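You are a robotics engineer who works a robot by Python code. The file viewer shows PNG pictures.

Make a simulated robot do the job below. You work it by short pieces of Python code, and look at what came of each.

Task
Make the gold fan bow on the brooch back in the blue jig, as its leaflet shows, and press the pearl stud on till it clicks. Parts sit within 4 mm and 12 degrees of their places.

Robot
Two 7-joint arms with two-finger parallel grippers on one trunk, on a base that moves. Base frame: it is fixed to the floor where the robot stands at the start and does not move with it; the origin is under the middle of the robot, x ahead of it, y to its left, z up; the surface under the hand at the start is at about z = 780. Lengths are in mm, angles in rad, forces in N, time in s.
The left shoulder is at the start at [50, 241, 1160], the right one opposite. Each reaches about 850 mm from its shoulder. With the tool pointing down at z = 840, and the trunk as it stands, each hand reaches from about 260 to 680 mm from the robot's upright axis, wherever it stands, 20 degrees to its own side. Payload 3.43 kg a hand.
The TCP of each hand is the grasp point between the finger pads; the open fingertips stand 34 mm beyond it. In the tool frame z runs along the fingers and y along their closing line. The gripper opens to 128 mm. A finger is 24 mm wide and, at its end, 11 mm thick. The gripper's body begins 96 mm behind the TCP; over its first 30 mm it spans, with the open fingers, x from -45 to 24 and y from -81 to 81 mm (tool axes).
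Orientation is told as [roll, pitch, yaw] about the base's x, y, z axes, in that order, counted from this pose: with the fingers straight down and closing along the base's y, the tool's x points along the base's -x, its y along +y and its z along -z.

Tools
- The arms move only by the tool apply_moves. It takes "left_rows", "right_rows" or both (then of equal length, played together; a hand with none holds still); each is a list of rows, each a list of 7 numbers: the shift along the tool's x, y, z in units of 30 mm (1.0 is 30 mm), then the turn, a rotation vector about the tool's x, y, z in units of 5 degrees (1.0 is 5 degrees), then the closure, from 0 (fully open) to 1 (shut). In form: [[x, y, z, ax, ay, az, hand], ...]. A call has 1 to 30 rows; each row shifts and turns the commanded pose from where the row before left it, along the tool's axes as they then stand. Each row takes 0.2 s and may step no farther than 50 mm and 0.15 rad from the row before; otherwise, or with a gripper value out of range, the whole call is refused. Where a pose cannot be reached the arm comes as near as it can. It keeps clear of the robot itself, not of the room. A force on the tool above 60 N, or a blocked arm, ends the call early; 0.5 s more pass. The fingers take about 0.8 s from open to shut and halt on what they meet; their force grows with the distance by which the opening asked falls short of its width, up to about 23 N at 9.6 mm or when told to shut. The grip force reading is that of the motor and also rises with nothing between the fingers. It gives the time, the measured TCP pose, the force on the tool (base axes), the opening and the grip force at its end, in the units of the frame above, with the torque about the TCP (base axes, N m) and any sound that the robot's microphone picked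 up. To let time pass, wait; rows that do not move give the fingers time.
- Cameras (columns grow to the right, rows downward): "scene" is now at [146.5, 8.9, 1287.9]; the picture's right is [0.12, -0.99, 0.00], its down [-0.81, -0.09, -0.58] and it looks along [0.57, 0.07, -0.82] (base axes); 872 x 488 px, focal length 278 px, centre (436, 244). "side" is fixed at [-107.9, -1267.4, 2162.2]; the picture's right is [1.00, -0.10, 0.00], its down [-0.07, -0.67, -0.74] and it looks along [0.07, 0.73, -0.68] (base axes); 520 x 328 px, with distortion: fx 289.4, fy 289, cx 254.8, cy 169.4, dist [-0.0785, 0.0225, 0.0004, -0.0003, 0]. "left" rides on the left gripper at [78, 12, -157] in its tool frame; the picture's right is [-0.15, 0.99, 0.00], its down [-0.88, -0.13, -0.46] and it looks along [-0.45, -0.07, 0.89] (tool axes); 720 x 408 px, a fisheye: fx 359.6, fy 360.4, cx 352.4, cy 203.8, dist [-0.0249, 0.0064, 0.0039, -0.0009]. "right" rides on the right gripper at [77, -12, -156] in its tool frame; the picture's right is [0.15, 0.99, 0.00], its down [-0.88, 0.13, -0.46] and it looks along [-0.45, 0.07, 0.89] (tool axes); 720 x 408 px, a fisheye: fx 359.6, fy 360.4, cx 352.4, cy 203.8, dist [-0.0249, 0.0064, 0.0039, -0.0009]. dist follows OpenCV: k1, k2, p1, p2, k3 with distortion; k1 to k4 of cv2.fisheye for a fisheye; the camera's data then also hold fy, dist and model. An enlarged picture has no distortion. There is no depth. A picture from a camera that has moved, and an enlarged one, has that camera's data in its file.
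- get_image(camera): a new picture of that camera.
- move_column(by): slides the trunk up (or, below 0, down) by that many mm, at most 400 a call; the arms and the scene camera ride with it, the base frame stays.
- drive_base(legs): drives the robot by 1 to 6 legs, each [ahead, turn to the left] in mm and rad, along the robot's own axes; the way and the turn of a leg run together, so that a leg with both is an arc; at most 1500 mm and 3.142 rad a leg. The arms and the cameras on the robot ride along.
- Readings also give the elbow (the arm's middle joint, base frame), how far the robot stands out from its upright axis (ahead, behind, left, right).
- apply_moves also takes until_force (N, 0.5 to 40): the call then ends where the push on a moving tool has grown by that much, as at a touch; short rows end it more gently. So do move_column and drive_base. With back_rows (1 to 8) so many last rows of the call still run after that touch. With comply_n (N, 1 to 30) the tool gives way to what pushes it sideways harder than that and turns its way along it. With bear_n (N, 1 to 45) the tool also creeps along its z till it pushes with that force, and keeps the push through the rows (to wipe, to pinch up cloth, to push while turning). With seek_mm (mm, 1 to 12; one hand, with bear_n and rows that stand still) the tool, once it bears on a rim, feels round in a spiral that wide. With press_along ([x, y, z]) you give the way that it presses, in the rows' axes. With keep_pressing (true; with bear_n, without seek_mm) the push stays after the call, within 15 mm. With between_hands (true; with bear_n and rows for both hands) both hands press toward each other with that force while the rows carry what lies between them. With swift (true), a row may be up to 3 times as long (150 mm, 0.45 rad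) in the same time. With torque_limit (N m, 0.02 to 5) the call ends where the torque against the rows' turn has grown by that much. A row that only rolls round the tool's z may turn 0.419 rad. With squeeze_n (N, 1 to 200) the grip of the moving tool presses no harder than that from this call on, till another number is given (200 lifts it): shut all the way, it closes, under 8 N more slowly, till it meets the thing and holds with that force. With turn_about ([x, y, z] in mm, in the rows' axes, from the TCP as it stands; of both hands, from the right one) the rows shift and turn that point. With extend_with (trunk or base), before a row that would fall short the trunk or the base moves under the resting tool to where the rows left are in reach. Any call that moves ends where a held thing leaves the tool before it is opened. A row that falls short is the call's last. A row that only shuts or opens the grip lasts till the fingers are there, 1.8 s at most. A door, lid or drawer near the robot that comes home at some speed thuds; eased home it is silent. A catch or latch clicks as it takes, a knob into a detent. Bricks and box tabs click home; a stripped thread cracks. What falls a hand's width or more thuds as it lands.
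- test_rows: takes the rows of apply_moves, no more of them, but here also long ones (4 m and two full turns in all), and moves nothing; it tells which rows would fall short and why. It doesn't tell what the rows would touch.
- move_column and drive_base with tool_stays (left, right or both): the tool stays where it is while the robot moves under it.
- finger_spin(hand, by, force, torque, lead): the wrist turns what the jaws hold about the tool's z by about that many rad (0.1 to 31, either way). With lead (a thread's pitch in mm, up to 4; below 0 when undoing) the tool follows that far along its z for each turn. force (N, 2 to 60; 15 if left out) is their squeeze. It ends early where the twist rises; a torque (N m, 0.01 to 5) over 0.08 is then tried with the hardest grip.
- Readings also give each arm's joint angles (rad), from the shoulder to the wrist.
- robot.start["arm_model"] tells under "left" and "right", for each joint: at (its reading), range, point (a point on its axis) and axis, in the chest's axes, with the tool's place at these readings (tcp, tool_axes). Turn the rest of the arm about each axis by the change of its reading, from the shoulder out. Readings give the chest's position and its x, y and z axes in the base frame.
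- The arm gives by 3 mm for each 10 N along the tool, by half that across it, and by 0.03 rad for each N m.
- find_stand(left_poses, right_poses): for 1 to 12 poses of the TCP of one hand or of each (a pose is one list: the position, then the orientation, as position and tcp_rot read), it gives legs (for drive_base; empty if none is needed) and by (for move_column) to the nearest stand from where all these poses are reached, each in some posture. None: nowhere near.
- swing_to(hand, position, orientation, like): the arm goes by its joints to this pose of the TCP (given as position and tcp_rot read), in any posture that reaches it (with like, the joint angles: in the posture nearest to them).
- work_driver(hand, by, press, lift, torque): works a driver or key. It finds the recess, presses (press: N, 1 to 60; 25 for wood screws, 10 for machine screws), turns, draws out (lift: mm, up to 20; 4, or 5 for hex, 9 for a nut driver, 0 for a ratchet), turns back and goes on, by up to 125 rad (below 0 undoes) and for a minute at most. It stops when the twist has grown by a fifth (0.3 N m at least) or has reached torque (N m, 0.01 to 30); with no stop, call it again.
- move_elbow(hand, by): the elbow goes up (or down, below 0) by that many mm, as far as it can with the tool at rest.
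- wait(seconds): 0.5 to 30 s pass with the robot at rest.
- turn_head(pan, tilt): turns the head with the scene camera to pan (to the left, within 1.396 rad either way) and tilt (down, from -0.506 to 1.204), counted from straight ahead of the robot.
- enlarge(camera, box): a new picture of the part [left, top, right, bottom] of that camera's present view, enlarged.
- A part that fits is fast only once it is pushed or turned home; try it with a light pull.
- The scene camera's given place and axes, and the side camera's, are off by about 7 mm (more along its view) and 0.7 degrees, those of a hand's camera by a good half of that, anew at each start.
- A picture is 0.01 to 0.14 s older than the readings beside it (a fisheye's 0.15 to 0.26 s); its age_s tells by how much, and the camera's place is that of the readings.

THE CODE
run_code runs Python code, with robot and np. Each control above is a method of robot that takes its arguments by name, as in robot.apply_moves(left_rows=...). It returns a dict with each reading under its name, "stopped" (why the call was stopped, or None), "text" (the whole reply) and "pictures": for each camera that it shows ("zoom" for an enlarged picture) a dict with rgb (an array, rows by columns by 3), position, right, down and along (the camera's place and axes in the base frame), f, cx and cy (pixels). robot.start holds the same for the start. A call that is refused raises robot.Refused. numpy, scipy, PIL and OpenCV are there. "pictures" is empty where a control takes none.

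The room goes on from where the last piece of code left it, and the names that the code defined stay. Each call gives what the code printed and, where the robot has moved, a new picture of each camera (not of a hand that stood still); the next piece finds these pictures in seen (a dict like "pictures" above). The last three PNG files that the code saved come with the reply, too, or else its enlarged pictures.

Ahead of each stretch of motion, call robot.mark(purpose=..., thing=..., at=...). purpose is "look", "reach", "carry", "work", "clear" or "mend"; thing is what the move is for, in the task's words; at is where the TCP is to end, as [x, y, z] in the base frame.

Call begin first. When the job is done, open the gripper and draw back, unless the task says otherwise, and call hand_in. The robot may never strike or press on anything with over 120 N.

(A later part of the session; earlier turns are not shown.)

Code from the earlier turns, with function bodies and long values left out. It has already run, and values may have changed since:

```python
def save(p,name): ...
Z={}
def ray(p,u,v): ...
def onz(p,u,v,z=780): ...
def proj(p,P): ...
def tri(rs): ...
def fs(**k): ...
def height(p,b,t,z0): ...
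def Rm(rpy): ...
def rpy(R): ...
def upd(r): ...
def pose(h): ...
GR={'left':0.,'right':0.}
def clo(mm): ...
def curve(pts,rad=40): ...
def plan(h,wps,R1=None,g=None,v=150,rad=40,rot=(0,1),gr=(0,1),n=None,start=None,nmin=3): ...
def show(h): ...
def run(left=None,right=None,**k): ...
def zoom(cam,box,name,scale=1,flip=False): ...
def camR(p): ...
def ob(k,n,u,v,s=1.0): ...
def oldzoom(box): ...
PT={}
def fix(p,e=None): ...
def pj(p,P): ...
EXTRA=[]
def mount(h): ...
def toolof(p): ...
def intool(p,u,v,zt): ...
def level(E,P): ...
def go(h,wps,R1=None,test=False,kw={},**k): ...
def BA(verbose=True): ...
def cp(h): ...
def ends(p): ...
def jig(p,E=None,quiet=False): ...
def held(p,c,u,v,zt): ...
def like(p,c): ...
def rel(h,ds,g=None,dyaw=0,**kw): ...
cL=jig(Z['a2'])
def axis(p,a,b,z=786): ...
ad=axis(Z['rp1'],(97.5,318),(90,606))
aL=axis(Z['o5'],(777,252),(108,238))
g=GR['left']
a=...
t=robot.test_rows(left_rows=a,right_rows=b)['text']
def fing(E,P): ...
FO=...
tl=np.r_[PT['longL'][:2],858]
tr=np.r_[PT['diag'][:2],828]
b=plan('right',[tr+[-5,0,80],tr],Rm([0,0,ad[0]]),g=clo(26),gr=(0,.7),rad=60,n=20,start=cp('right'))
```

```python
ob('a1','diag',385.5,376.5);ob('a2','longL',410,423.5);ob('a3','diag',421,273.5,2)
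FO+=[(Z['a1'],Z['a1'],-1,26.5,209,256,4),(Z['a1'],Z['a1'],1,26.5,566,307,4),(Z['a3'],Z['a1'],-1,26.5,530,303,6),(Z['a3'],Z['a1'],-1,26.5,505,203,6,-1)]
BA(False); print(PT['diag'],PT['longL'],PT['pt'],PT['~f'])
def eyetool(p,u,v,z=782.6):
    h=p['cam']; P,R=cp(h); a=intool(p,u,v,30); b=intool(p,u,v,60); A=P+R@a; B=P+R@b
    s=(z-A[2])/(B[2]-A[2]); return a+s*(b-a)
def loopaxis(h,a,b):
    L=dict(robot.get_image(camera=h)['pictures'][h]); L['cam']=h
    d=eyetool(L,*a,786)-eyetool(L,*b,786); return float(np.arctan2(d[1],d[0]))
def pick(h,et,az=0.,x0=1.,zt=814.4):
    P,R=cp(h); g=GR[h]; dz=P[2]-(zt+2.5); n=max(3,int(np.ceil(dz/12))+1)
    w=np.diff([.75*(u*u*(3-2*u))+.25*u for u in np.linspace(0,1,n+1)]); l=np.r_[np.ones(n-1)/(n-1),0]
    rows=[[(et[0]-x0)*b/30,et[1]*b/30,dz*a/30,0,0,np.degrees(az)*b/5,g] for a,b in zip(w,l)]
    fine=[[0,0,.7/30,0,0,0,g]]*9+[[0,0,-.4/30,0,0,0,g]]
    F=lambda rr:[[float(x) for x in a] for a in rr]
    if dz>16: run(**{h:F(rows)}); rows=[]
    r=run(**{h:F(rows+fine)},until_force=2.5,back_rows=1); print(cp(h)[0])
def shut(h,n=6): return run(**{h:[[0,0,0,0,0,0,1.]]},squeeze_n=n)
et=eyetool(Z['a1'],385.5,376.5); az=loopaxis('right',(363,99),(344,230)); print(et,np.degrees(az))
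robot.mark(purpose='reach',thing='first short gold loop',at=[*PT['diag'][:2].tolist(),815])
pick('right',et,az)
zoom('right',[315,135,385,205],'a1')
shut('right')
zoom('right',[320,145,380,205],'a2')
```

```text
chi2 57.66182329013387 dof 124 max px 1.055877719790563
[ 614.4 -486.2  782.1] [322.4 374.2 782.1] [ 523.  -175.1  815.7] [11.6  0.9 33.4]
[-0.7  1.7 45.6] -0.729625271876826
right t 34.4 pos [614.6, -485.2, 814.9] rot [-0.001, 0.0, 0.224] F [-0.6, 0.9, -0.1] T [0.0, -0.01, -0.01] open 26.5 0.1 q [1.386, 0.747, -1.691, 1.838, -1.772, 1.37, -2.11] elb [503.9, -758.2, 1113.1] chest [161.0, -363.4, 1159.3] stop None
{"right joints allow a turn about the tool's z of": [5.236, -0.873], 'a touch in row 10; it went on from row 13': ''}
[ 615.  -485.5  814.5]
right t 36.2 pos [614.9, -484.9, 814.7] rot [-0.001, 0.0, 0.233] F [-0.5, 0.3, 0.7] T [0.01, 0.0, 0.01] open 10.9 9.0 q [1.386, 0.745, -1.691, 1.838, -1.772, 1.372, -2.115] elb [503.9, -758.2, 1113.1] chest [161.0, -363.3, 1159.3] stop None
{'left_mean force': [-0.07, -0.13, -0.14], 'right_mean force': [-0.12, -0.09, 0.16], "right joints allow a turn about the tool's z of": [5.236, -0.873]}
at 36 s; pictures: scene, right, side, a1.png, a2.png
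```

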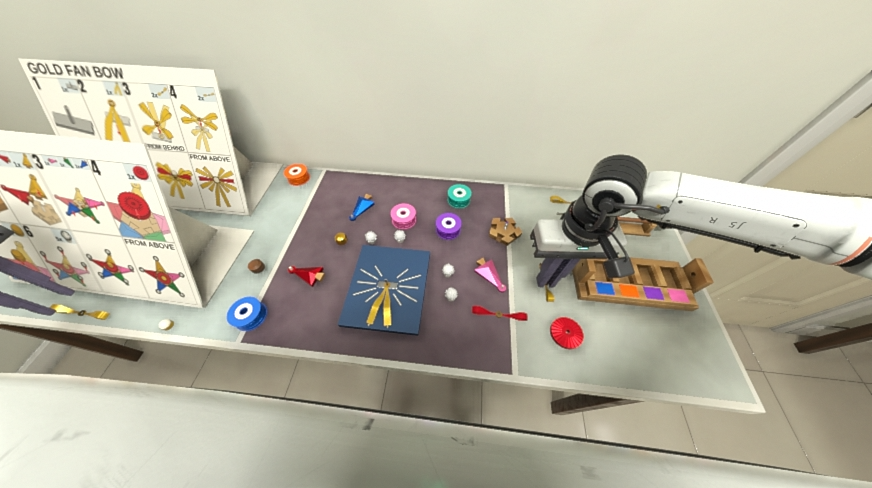

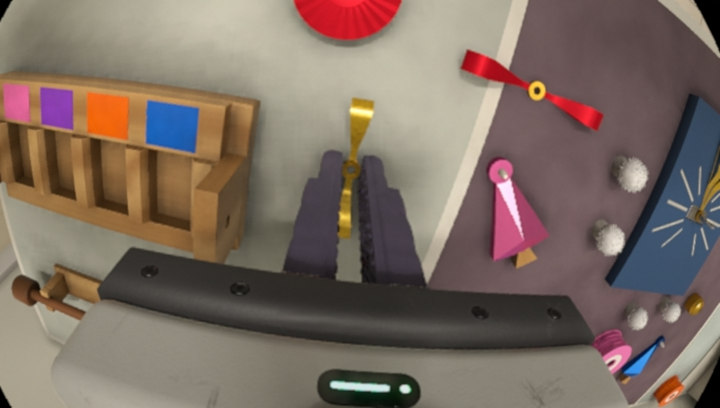

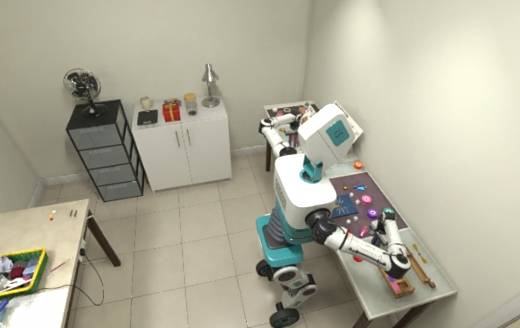

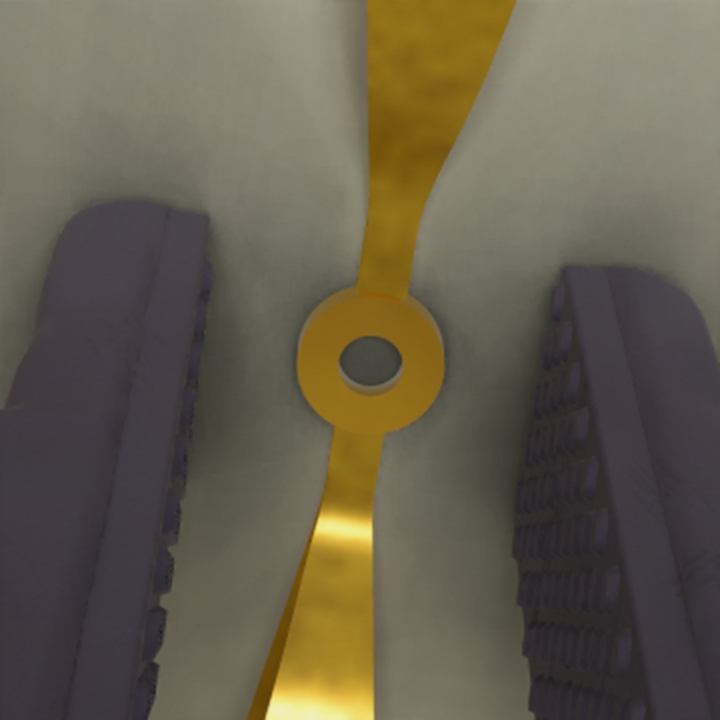

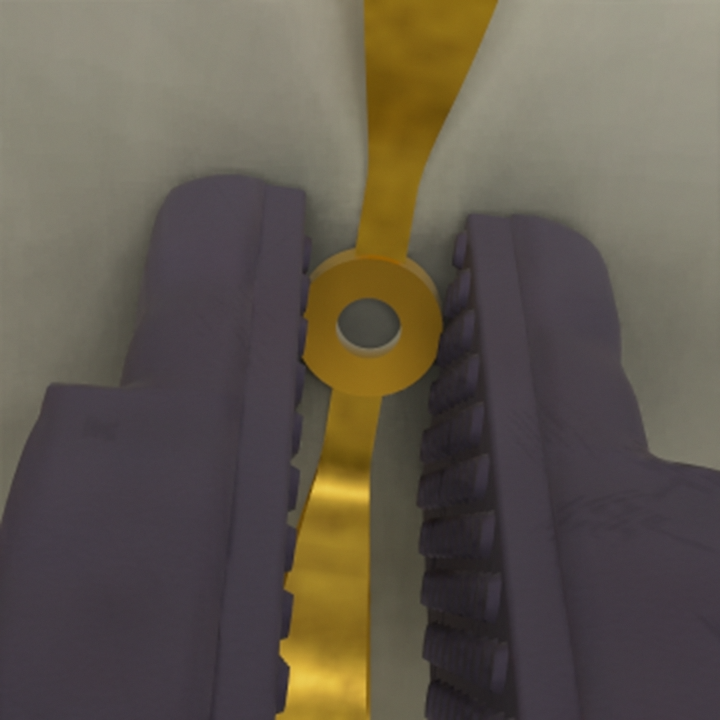

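```python
def over(h,e,axis_deg,az=0.,gap=4.):
    R1=Rm([0,0,np.radians(axis_deg)+az]); return PT['pt']+[0,0,gap+2.5]-R1@e,R1
def check(h,u,v,zt=32.,sbox=[350,258,423,299]):
    upd(robot.wait(seconds=.5))
    zoom(h,[320,145,380,205],'a1'); zoom(h,[220,45,480,305],'a2'); zoom('scene',sbox,'a3')
    c=jig(Z['a2'])
    with np.printoptions(precision=2): print('eyelet in jig',held(Z['a1'],c,u,v,zt),'tip px',pj(like(Z['a1'],c),[0,0,24.4]))
    return c
e=intool(Z['a2'],368.5,327,32); az=loopaxis('right',(362.5,99),(342,238)); print(e,np.degrees(az))
tg,R1=over('right',e,-32.6,az)
robot.mark(purpose='carry',thing='first short gold loop',at=tg.tolist())
P,_=cp('right')
go('right',[[P[0],P[1],880],[tg[0],tg[1],882],tg],R1,v=140,rad=[35,22],rot=(.15,.9),test=True)
c=check('right',368.5,327)
```

```text
[ 1.7  0.  32. ] -0.5546508195834616
15 every row is in reach
right t 39.6 pos [523.1, -177.3, 852.8] rot [0.003, 0.003, -0.579] F [-1.6, -0.3, -1.1] T [-0.04, 0.01, 0.01] open 10.9 9.0 q [1.408, -0.195, -1.623, 1.304, -1.719, 1.508, -0.918] elb [526.1, -475.9, 1110.2] chest [161.0, -363.4, 1159.3] stop None
{"right joints allow a turn about the tool's z of": [4.014, -2.094]}
 cam pose [ 523.7 -177.5  852.6] [0.0015, 0.0025, -0.5797]
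 jig fit right 14 pts rms mm 0.12 [-0.1  2.4  1.2 -0.2  9.5  0.9]
eyelet in jig [ 0.85 -0.91 30.1 ] tip px [374.3  287.85]
at 40 s; pictures: scene, right, side, a1.png, a2.png, a3.png
```

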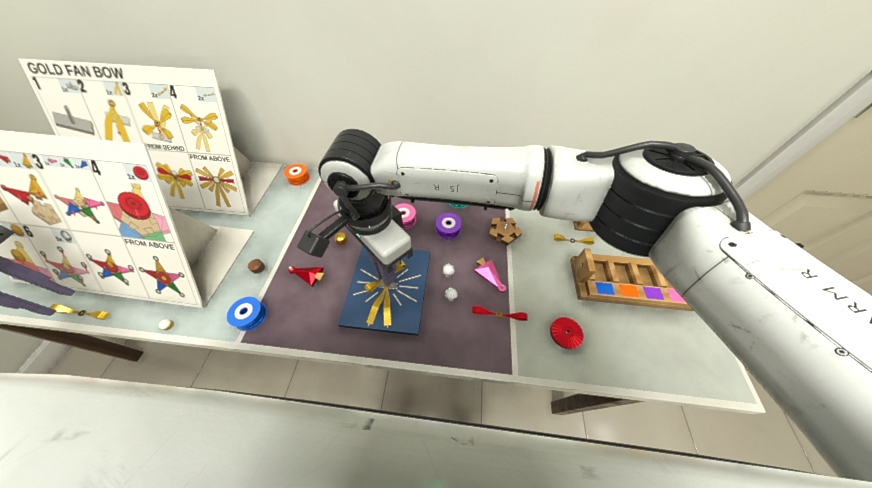

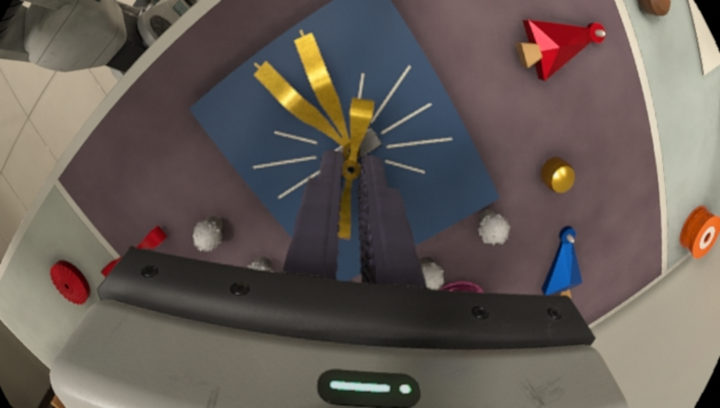

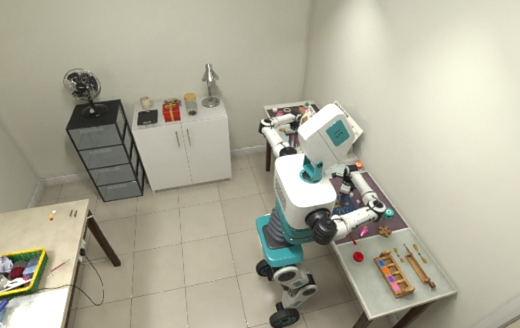

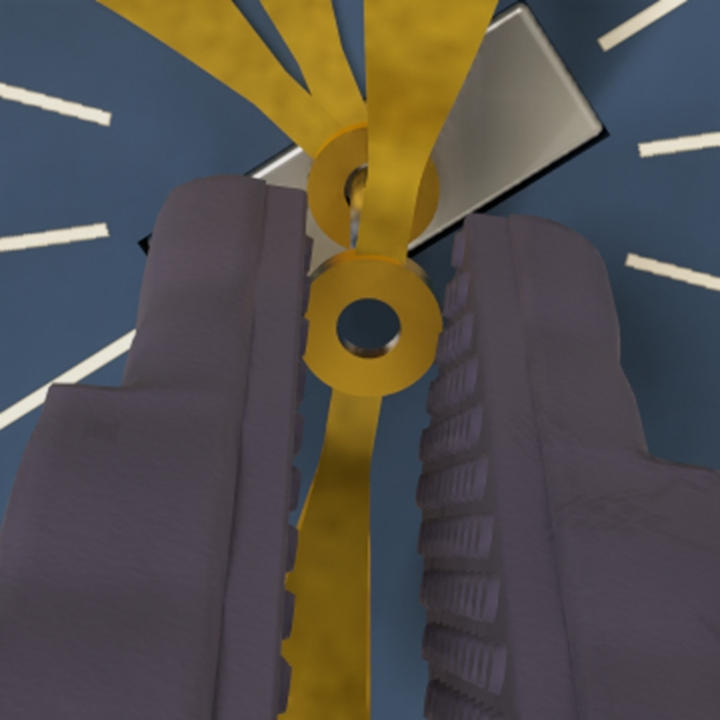

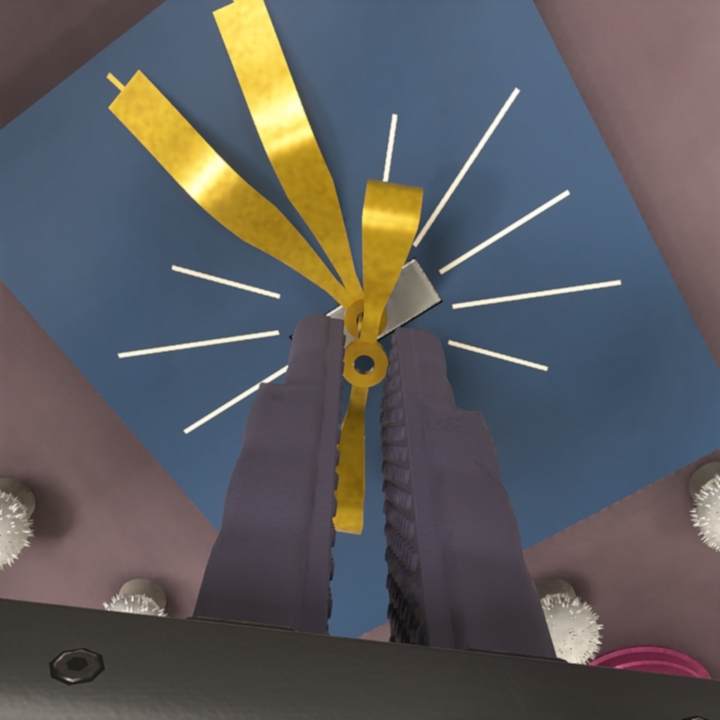

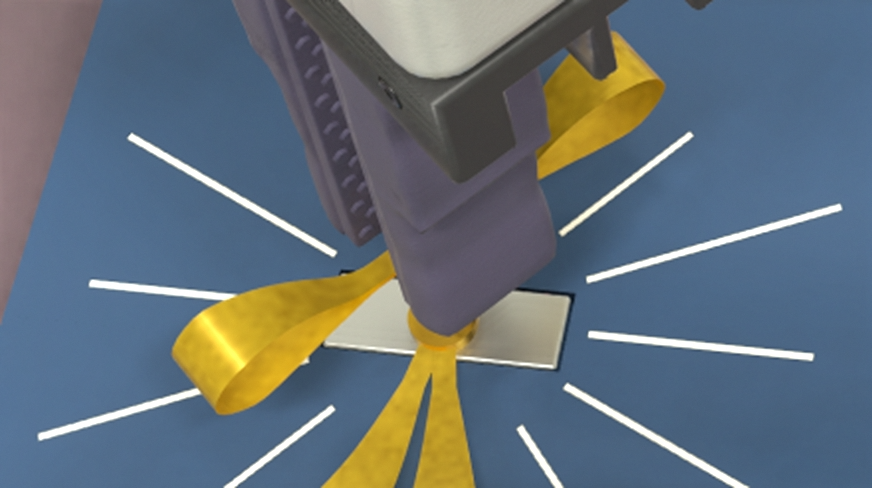

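```python
robot.mark(purpose='carry',thing='first short gold loop',at=[523,-176.5,831])
rel('right',[[-.75,.8,-1.5],[0,0,-2]])
c=check('right',368.5,327)
```

```text
right t 40.8 pos [523.0, -177.5, 850.5] rot [0.004, 0.003, -0.579] F [-1.0, -0.3, 0.1] T [-0.01, 0.01, 0.03] open 10.9 9.6 q [1.403, -0.195, -1.627, 1.306, -1.724, 1.503, -0.916] elb [525.9, -477.4, 1109.2] chest [161.0, -363.4, 1159.3] stop None
{"right joints allow a turn about the tool's z of": [4.014, -2.094]}
 pose [ 523.4 -177.6  850.1]
 jig fit right 13 pts rms mm 0.06 [ 0.5  1.9  1.   0.   6.1 -0.1]
eyelet in jig [-0.1  -0.63 26.95] tip px [375.76 312.94]
at 41 s; pictures: scene, right, side, a1.png, a2.png, a3.png
```

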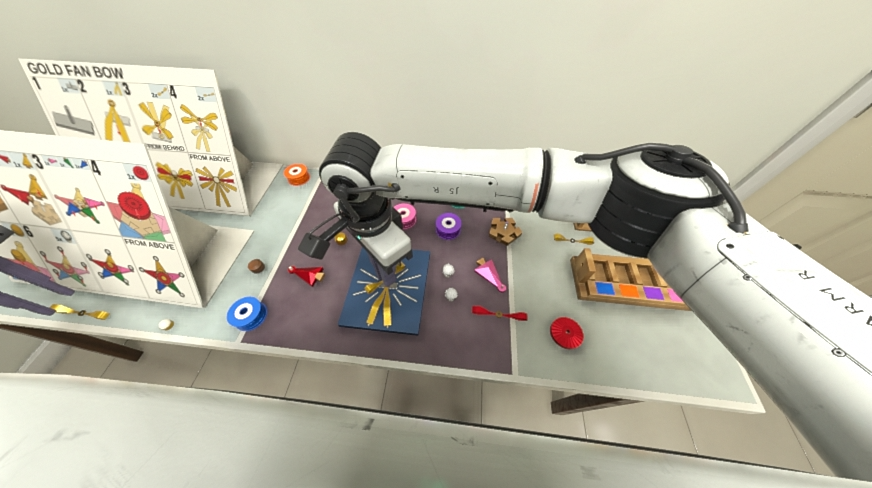

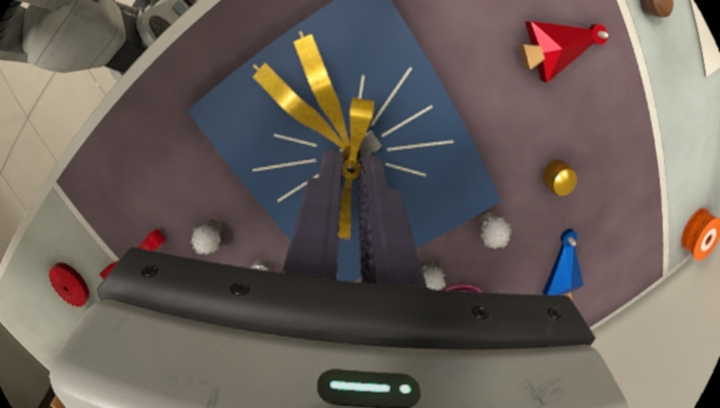

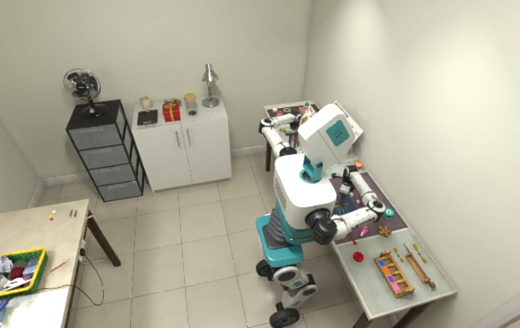

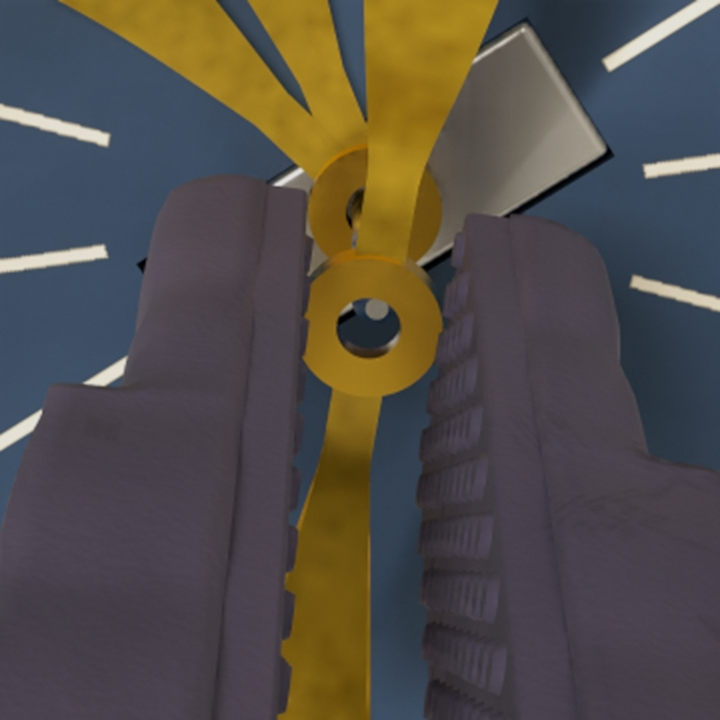

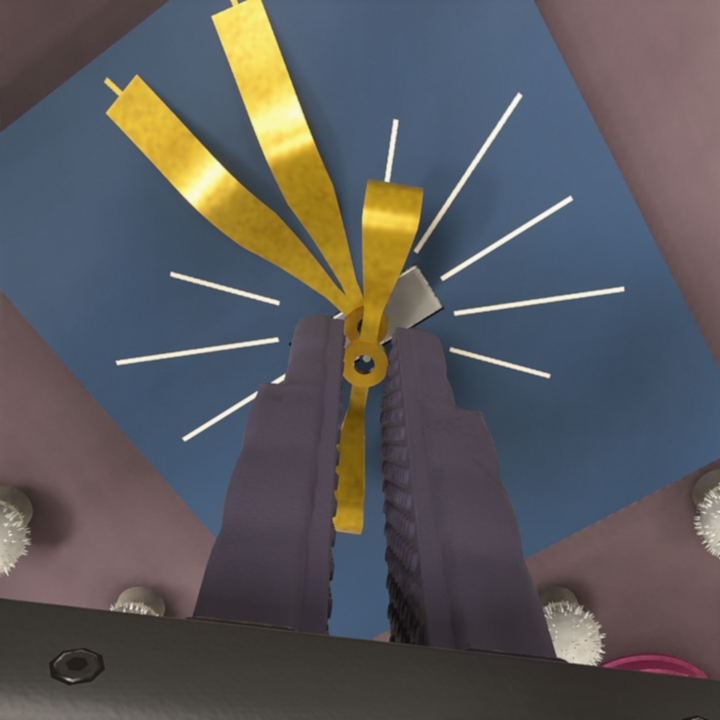

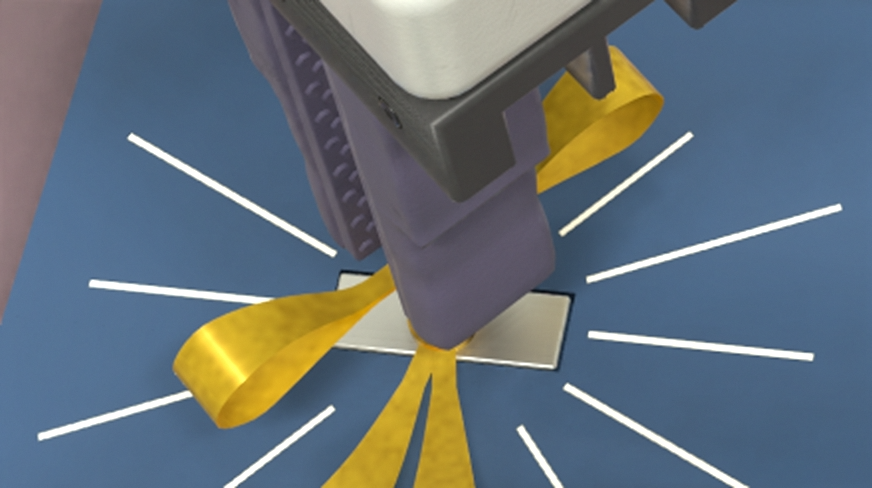

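```python
rel('right',[[-.1,.7,-.5],[0,0,-2],[0,0,-3],[0,0,-5],[0,0,-5],[0,0,-3]],until_force=3)
zoom('right',[320,145,380,205],'a1'); zoom('right',[220,45,480,305],'a2'); c=jig(Z['a2']); print(held(Z['a1'],c,368.5,327,32))
zoom('scene',[530,185,630,255],'a3')
```

```text
right t 42.8 pos [524.0, -175.3, 831.7] rot [0.002, 0.002, -0.576] F [-0.4, -0.5, -0.2] T [-0.01, 0.01, -0.01] open 10.9 9.3 q [1.375, -0.204, -1.655, 1.283, -1.742, 1.473, -0.925] elb [523.9, -474.8, 1099.1] chest [161.1, -363.4, 1159.3] stop None
{"right joints allow a turn about the tool's z of": [4.014, -2.094]}
 pose [ 524.2 -175.8  832.2]
 jig fit right 13 pts rms mm 0.12 [ 0.3  2.3 -0.5 -0.3  5.   1.8]
[-0.1  0.6 11.4]
at 43 s; pictures: scene, right, side, a1.png, a2.png, a3.png
```

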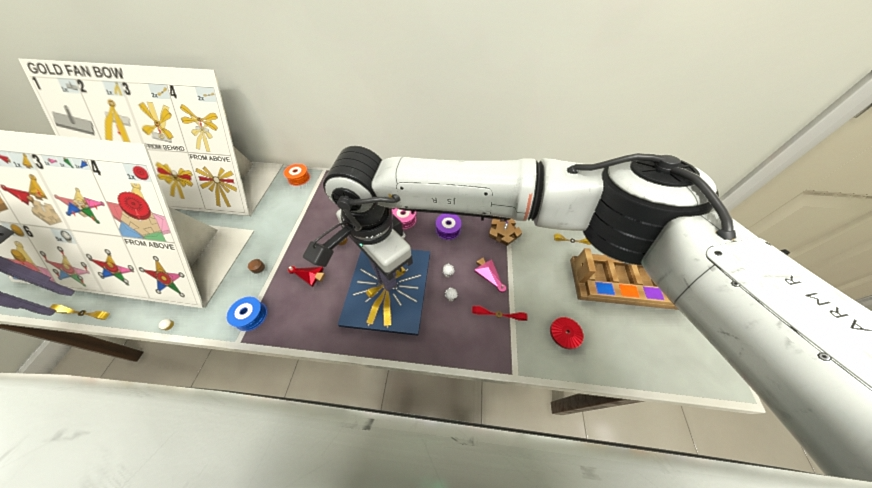

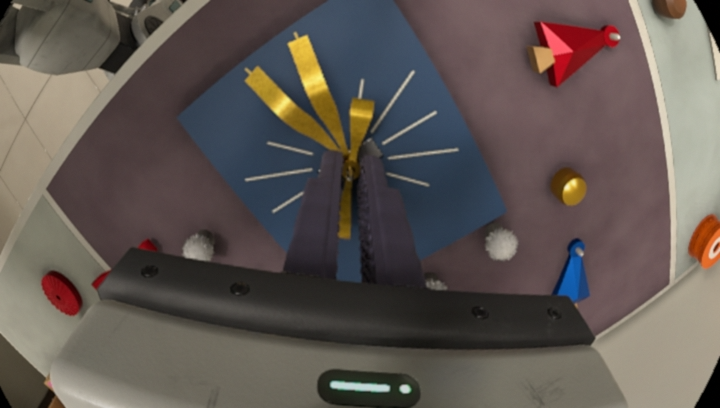

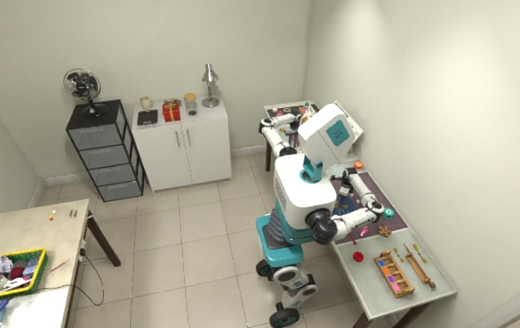

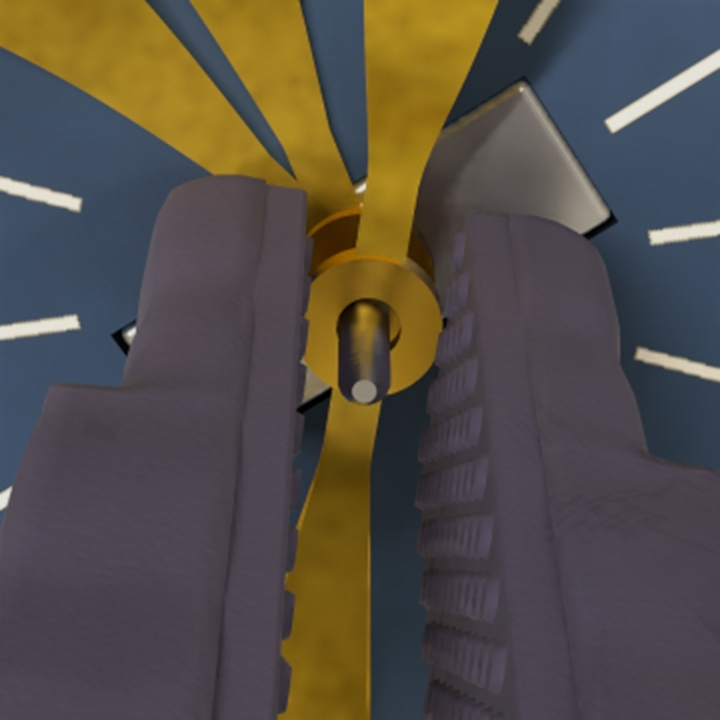

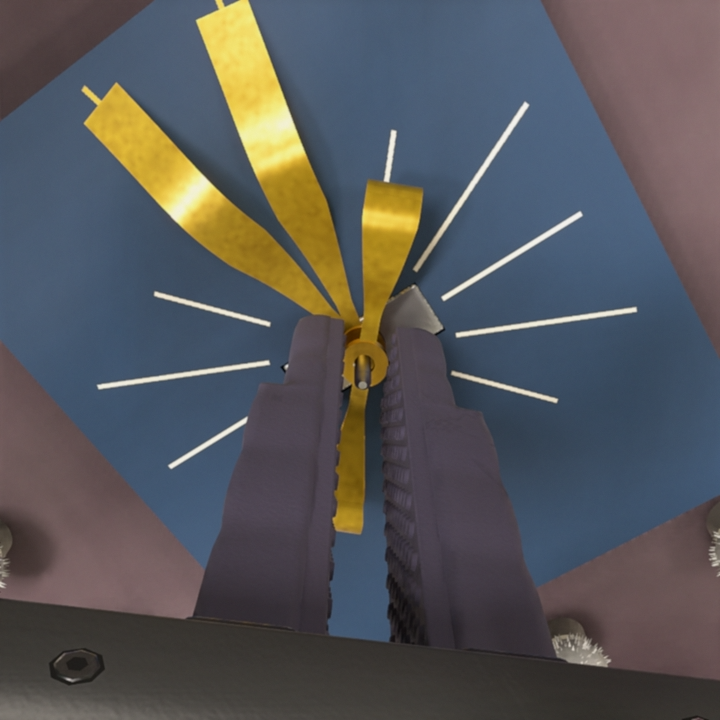

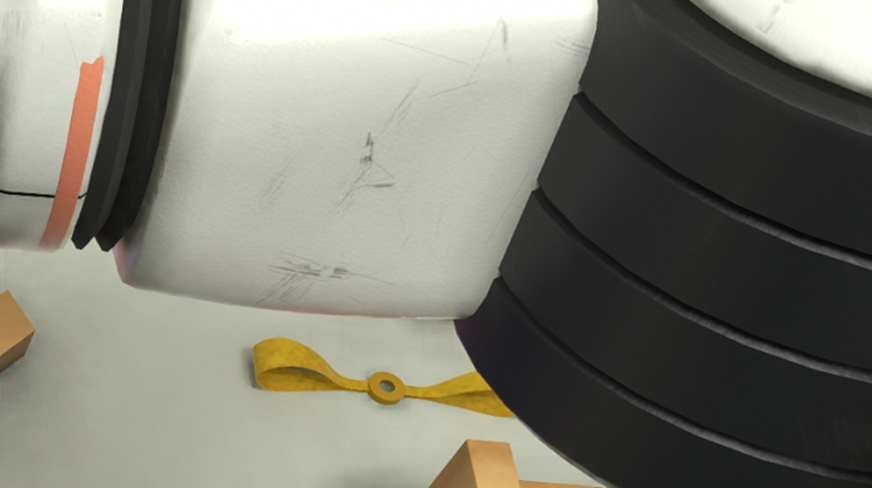

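```python
nn=np.array([np.cos(.147),np.sin(.147),0]); tt=np.array([-np.sin(.147),np.cos(.147),0])
def nt(P): return np.array([P@nn,P@tt,P[2]])
F=lambda k:fix(Z[k])
print('short',nt(PT['short']),'far',nt(PT['far']))
print('rod end',nt(tri([ray(F('rp2'),444,479),ray(F('sp2'),288,198),ray(F('o3'),450,241)])[0]))
print('cradle far top',nt(tri([ray(F('rp2'),323,502),ray(F('sp2'),408,174),ray(F('o3'),537,211)])[0]))
print('cradle near top',nt(tri([ray(F('rp2'),324,436),ray(F('sp2'),419,238),ray(F('o3'),577,260)])[0]))
print('spindle base',nt(onz(F('sp2'),355,325,780)),nt(onz(F('sp2'),343,232,786)))
B,T=height(F('rf1'),(533,466),(515,497),786); print('rack wall',nt(B),nt(T),nt(onz(F('rf1'),547,465,786)))
print('table far edge',nt(onz(F('sp2'),860,8,780)),nt(onz(F('o4'),563,47,780)),nt(onz(F('o4'),300,49,780)),nt(onz(F('lf1'),400,439,780)),nt(onz(F('o3'),400,73,780)))
print('far axis',axis(Z['rp2'],(513,609),(132,568)),axis(Z['o3'],(232,168),(586,166)))
```

```text
short [ 653.  -644.9  782.3] far [ 772.1 -666.7  782.2]
rod end [ 702.8 -627.2  813.3]
cradle far top [ 715.3 -662.   814.1]
cradle near top [ 691.4 -661.3  814.5]
spindle base [ 686.2 -655.5  780. ] [ 716.3 -654.7  786. ]
rack wall [ 606.2 -636.6  786. ] [ 605.9 -637.4  808. ] [ 605.3 -632.6  786. ]
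table far edge [ 837.  -840.4  780. ] [ 832.9 -898.4  780. ] [ 834.8 -669.8  780. ] [834.2 -57.8 780. ] [ 834.6 -698.8  780. ]
far axis (-1.4220823192683916, 119.88968013341348) (-1.4358405425965737, 125.00116072405154)
at 43 s; pictures: none, as the robot has not moved
```

```python
rel('right',[[0,0,-1.5]])
def leave(h,thing,nxt,wps,R1,op=22,**k):
    P,_=cp(h); robot.mark(purpose='clear',thing=thing,at=[P[0],P[1],P[2]+30])
    run(**{h:[[0,0,0,0,0,0,clo(op)]]})
    robot.mark(purpose='reach',thing=nxt,at=list(map(float,wps[-1])))
    go(h,[[P[0],P[1],888]]+wps,R1,test=True,**k)
tr=np.r_[PT['short'][:2],845]
leave('right','first short gold loop','second short gold loop',[np.r_[tr[:2],890],tr],Rm([0,0,-1.432]),v=150,rad=[30,25],rot=(.12,.88))
zoom('right',[305,110,395,200],'a1'); zoom('scene',[335,255,440,335],'a3')
```

```text
right t 43.4 pos [523.7, -175.6, 830.8] rot [0.001, 0.003, -0.578] F [0.1, -0.8, 0.1] T [-0.02, -0.01, 0.0] open 10.9 8.9 q [1.372, -0.206, -1.656, 1.276, -1.745, 1.47, -0.929] elb [523.9, -474.8, 1099.1] chest [161.0, -363.4, 1159.3] stop None
{"right joints allow a turn about the tool's z of": [4.014, -2.094]}
 pose [ 524.3 -175.9  830.9]
right t 44.2 pos [523.6, -175.5, 830.8] rot [0.001, 0.003, -0.578] F [0.5, 0.6, -0.5] T [-0.01, -0.02, -0.02] open 22.0 0.1 q [1.372, -0.206, -1.656, 1.276, -1.745, 1.47, -0.929] elb [523.9, -474.8, 1099.1] chest [161.0, -363.4, 1159.3] stop None
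{'left_mean force': [-0.23, -0.44, -0.11], 'right_mean force': [-0.49, -0.12, 0.01], "right joints allow a turn about the tool's z of": [4.014, -2.094]}
17 every row is in reach
right t 48.0 pos [739.7, -541.4, 846.1] rot [-0.003, 0.0, -1.434] F [0.4, 0.2, 0.5] T [-0.04, -0.02, 0.04] open 22.0 0.2 q [1.398, 0.679, -1.541, 1.33, -1.682, 1.464, -0.92] elb [515.9, -736.9, 1119.4] chest [161.1, -363.3, 1159.3] stop None
{"right joints allow a turn about the tool's z of": [3.84, -2.094]}
 cam pose [ 739.3 -542.1  845.6] [-0.0033, 0.0001, -1.4328]
at 48 s; pictures: scene, right, side, a1.png, a3.png
```

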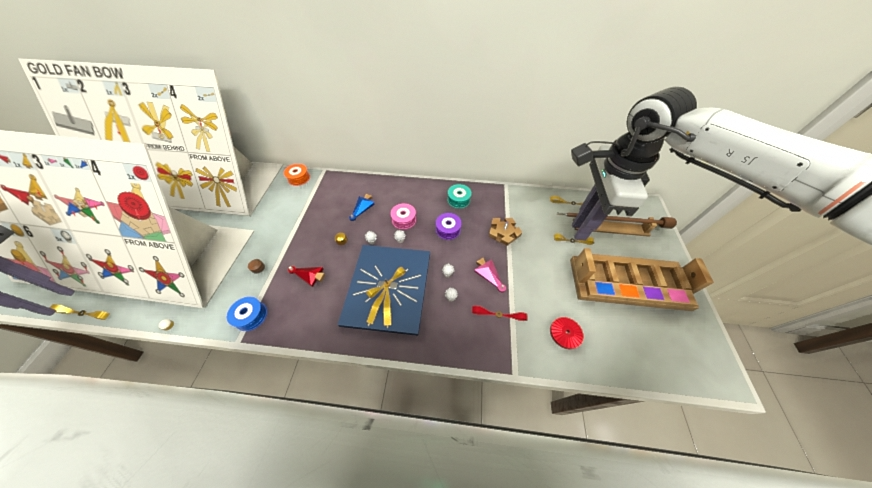

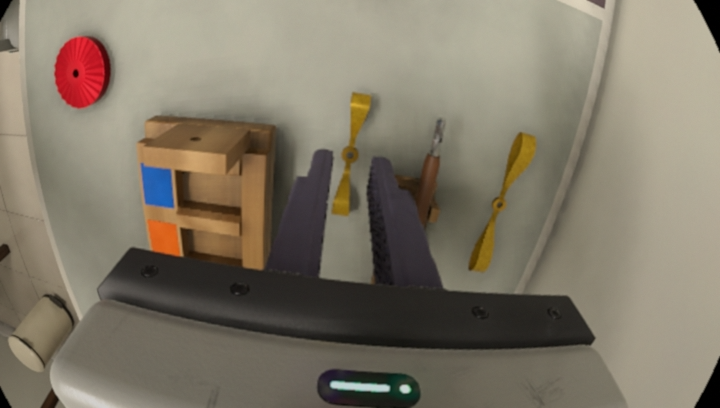

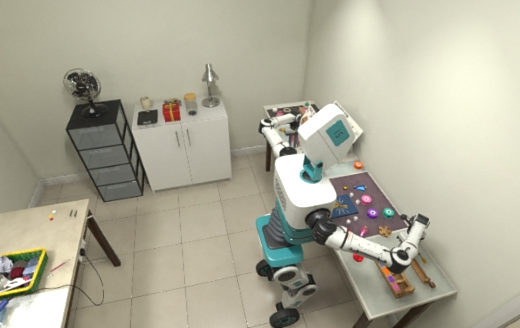

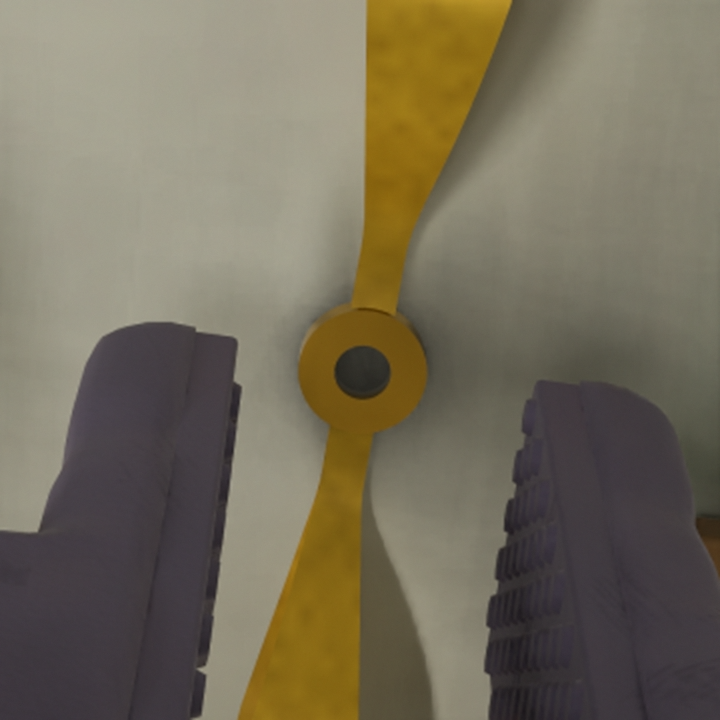

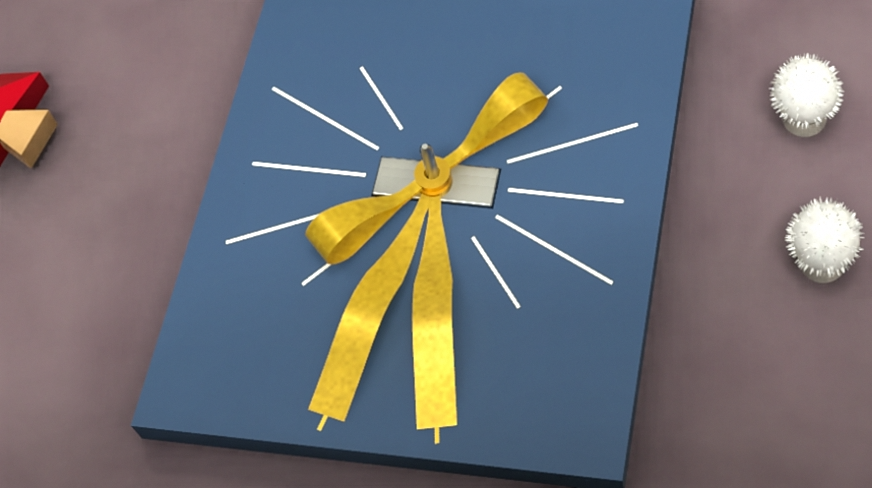

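```python
ob('a1','short',362.5,372)
zoom('right',[425,120,585,280],'rfar')
zoom('scene',[560,130,680,245],'shand')
et=eyetool(Z['a1'],362.5,372); az=loopaxis('right',(361.5,93),(340,214)); print(et,np.degrees(az))
robot.mark(purpose='reach',thing='second short gold loop',at=[*PT['short'][:2].tolist(),815])
HP=cp('right')
pick('right',et,az)
shut('right')
zoom('right',[320,145,380,205],'a2')
```

```text
[ 0.1 -0.5 63. ] 1.2296180498857752
right t 49.2 pos [739.0, -543.7, 817.8] rot [-0.003, -0.003, -1.453] F [0.8, 0.0, 0.1] T [0.02, 0.04, 0.02] open 22.0 0.2 q [1.349, 0.668, -1.555, 1.304, -1.707, 1.412, -0.906] elb [515.8, -739.6, 1103.4] chest [161.0, -363.4, 1159.3] stop None
{"right joints allow a turn about the tool's z of": [3.84, -2.094]}
right t 51.7 pos [738.7, -542.6, 814.2] rot [-0.003, -0.003, -1.453] F [-0.6, -0.3, -0.4] T [0.0, 0.04, 0.01] open 21.8 0.1 q [1.344, 0.665, -1.555, 1.299, -1.709, 1.407, -0.906] elb [515.7, -738.6, 1100.7] chest [161.0, -363.4, 1159.3] stop None
{"right joints allow a turn about the tool's z of": [3.84, -2.094], 'a touch in row 9; it went on from row 10': ''}
[ 739.3 -542.7  814.2]
right t 53.1 pos [738.7, -542.6, 814.2] rot [-0.003, -0.003, -1.453] F [0.0, -0.5, -0.4] T [0.04, 0.02, -0.02] open 11.3 4.3 q [1.344, 0.665, -1.555, 1.299, -1.709, 1.407, -0.906] elb [515.7, -738.6, 1100.7] chest [161.0, -363.4, 1159.3] stop None
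{'left_mean force': [0.22, -0.14, 0.27], 'right_mean force': [-0.2, 0.38, 0.11], "right joints allow a turn about the tool's z of": [3.84, -2.094]}
at 53 s; pictures: scene, right, side, rfar.png, shand.png, a2.png
```

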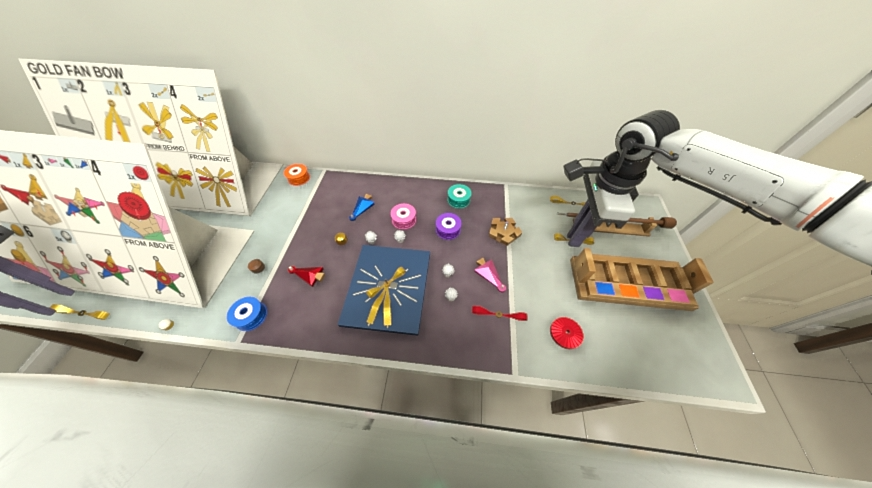

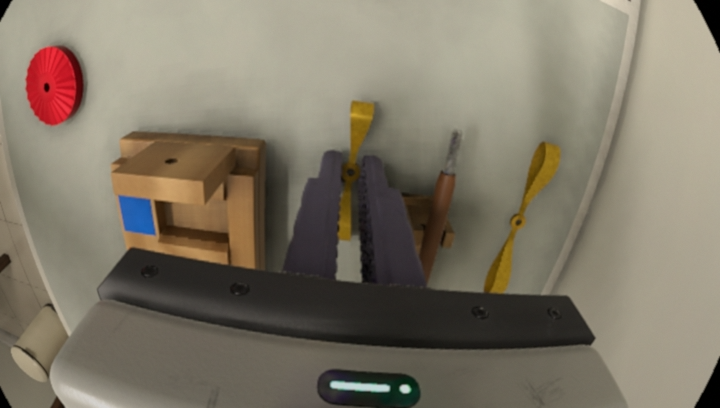

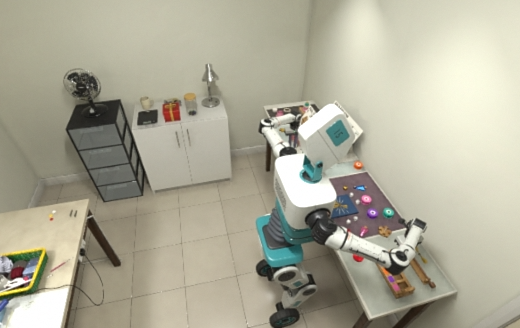

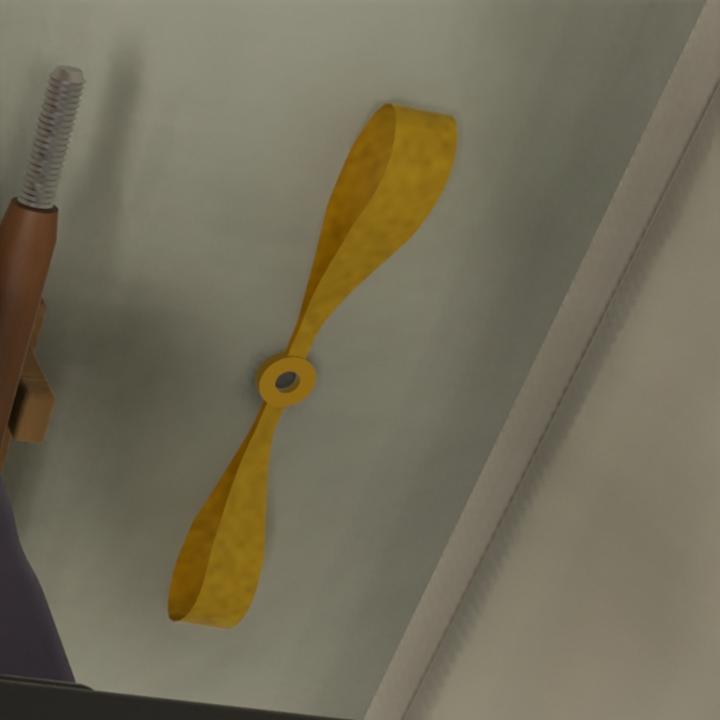

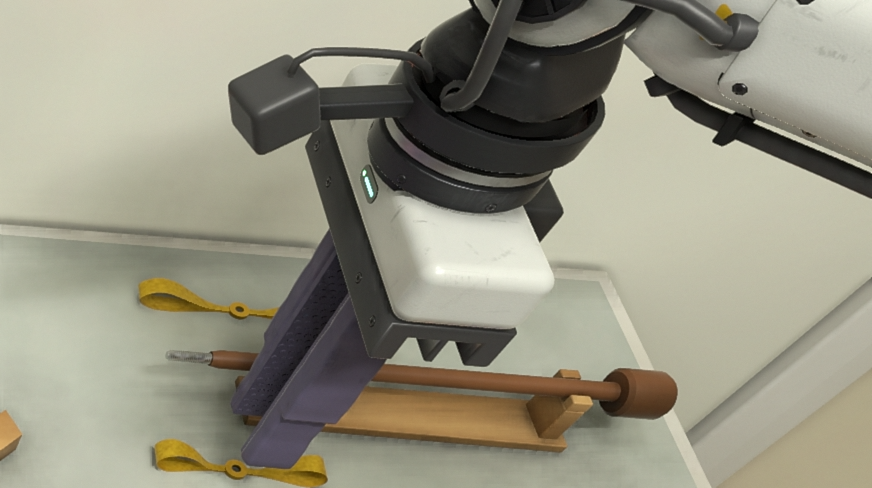

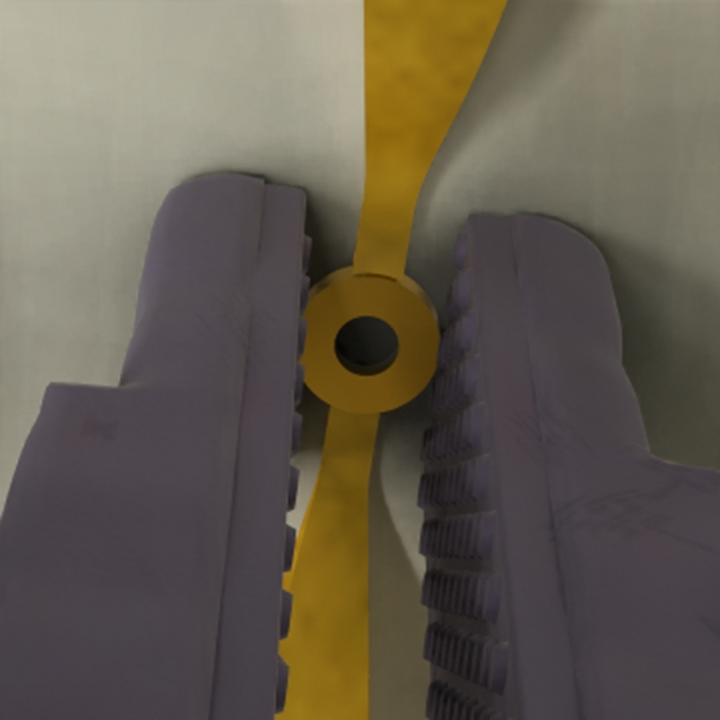

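```python
ob('rfar','far',287.5,382);ob('shand','far',239,309.5);ob('shand','short',236,467.5)
zoom('right',[440,130,620,310],'rfar2')
e=intool(Z['a2'],366,346,32); az=loopaxis('right',(362.5,101.5),(341.5,240)); print(e,np.degrees(az))
tg,R1=over('right',e,49.4-180,az,gap=3.5)
robot.mark(purpose='carry',thing='second short gold loop',at=tg.tolist())
P,_=cp('right')
go('right',[[P[0],P[1],890],[tg[0],tg[1],884],tg],R1,v=145,rad=[30,22],rot=(.18,.9),test=True)
c=check('right',366,346)
```

```text
[ 0.1  0.  32. ] -0.34251848149849196
18 every row is in reach
right t 57.2 pos [521.8, -174.7, 852.5] rot [0.003, 0.006, -2.285] F [-0.4, -0.1, 0.1] T [0.0, -0.02, -0.03] open 11.3 5.1 q [1.361, -0.201, -1.574, 1.307, -1.784, 1.552, 0.787] elb [524.4, -474.4, 1098.7] chest [161.1, -363.4, 1159.3] stop None
{"right joints allow a turn about the tool's z of": [2.269, -3.665]}
 cam pose [ 522.2 -175.6  852.4] [0.0028, 0.0065, -2.2843]
 jig fit right 9 pts rms mm 0.07 [ 1.2 -2.8 -0.8 -0.1  3.3  0.1]
eyelet in jig [ 0.73  0.18 29.41] tip px [359.7 329.6]
at 58 s; pictures: scene, right, side, a1.png, a2.png, a3.png
```

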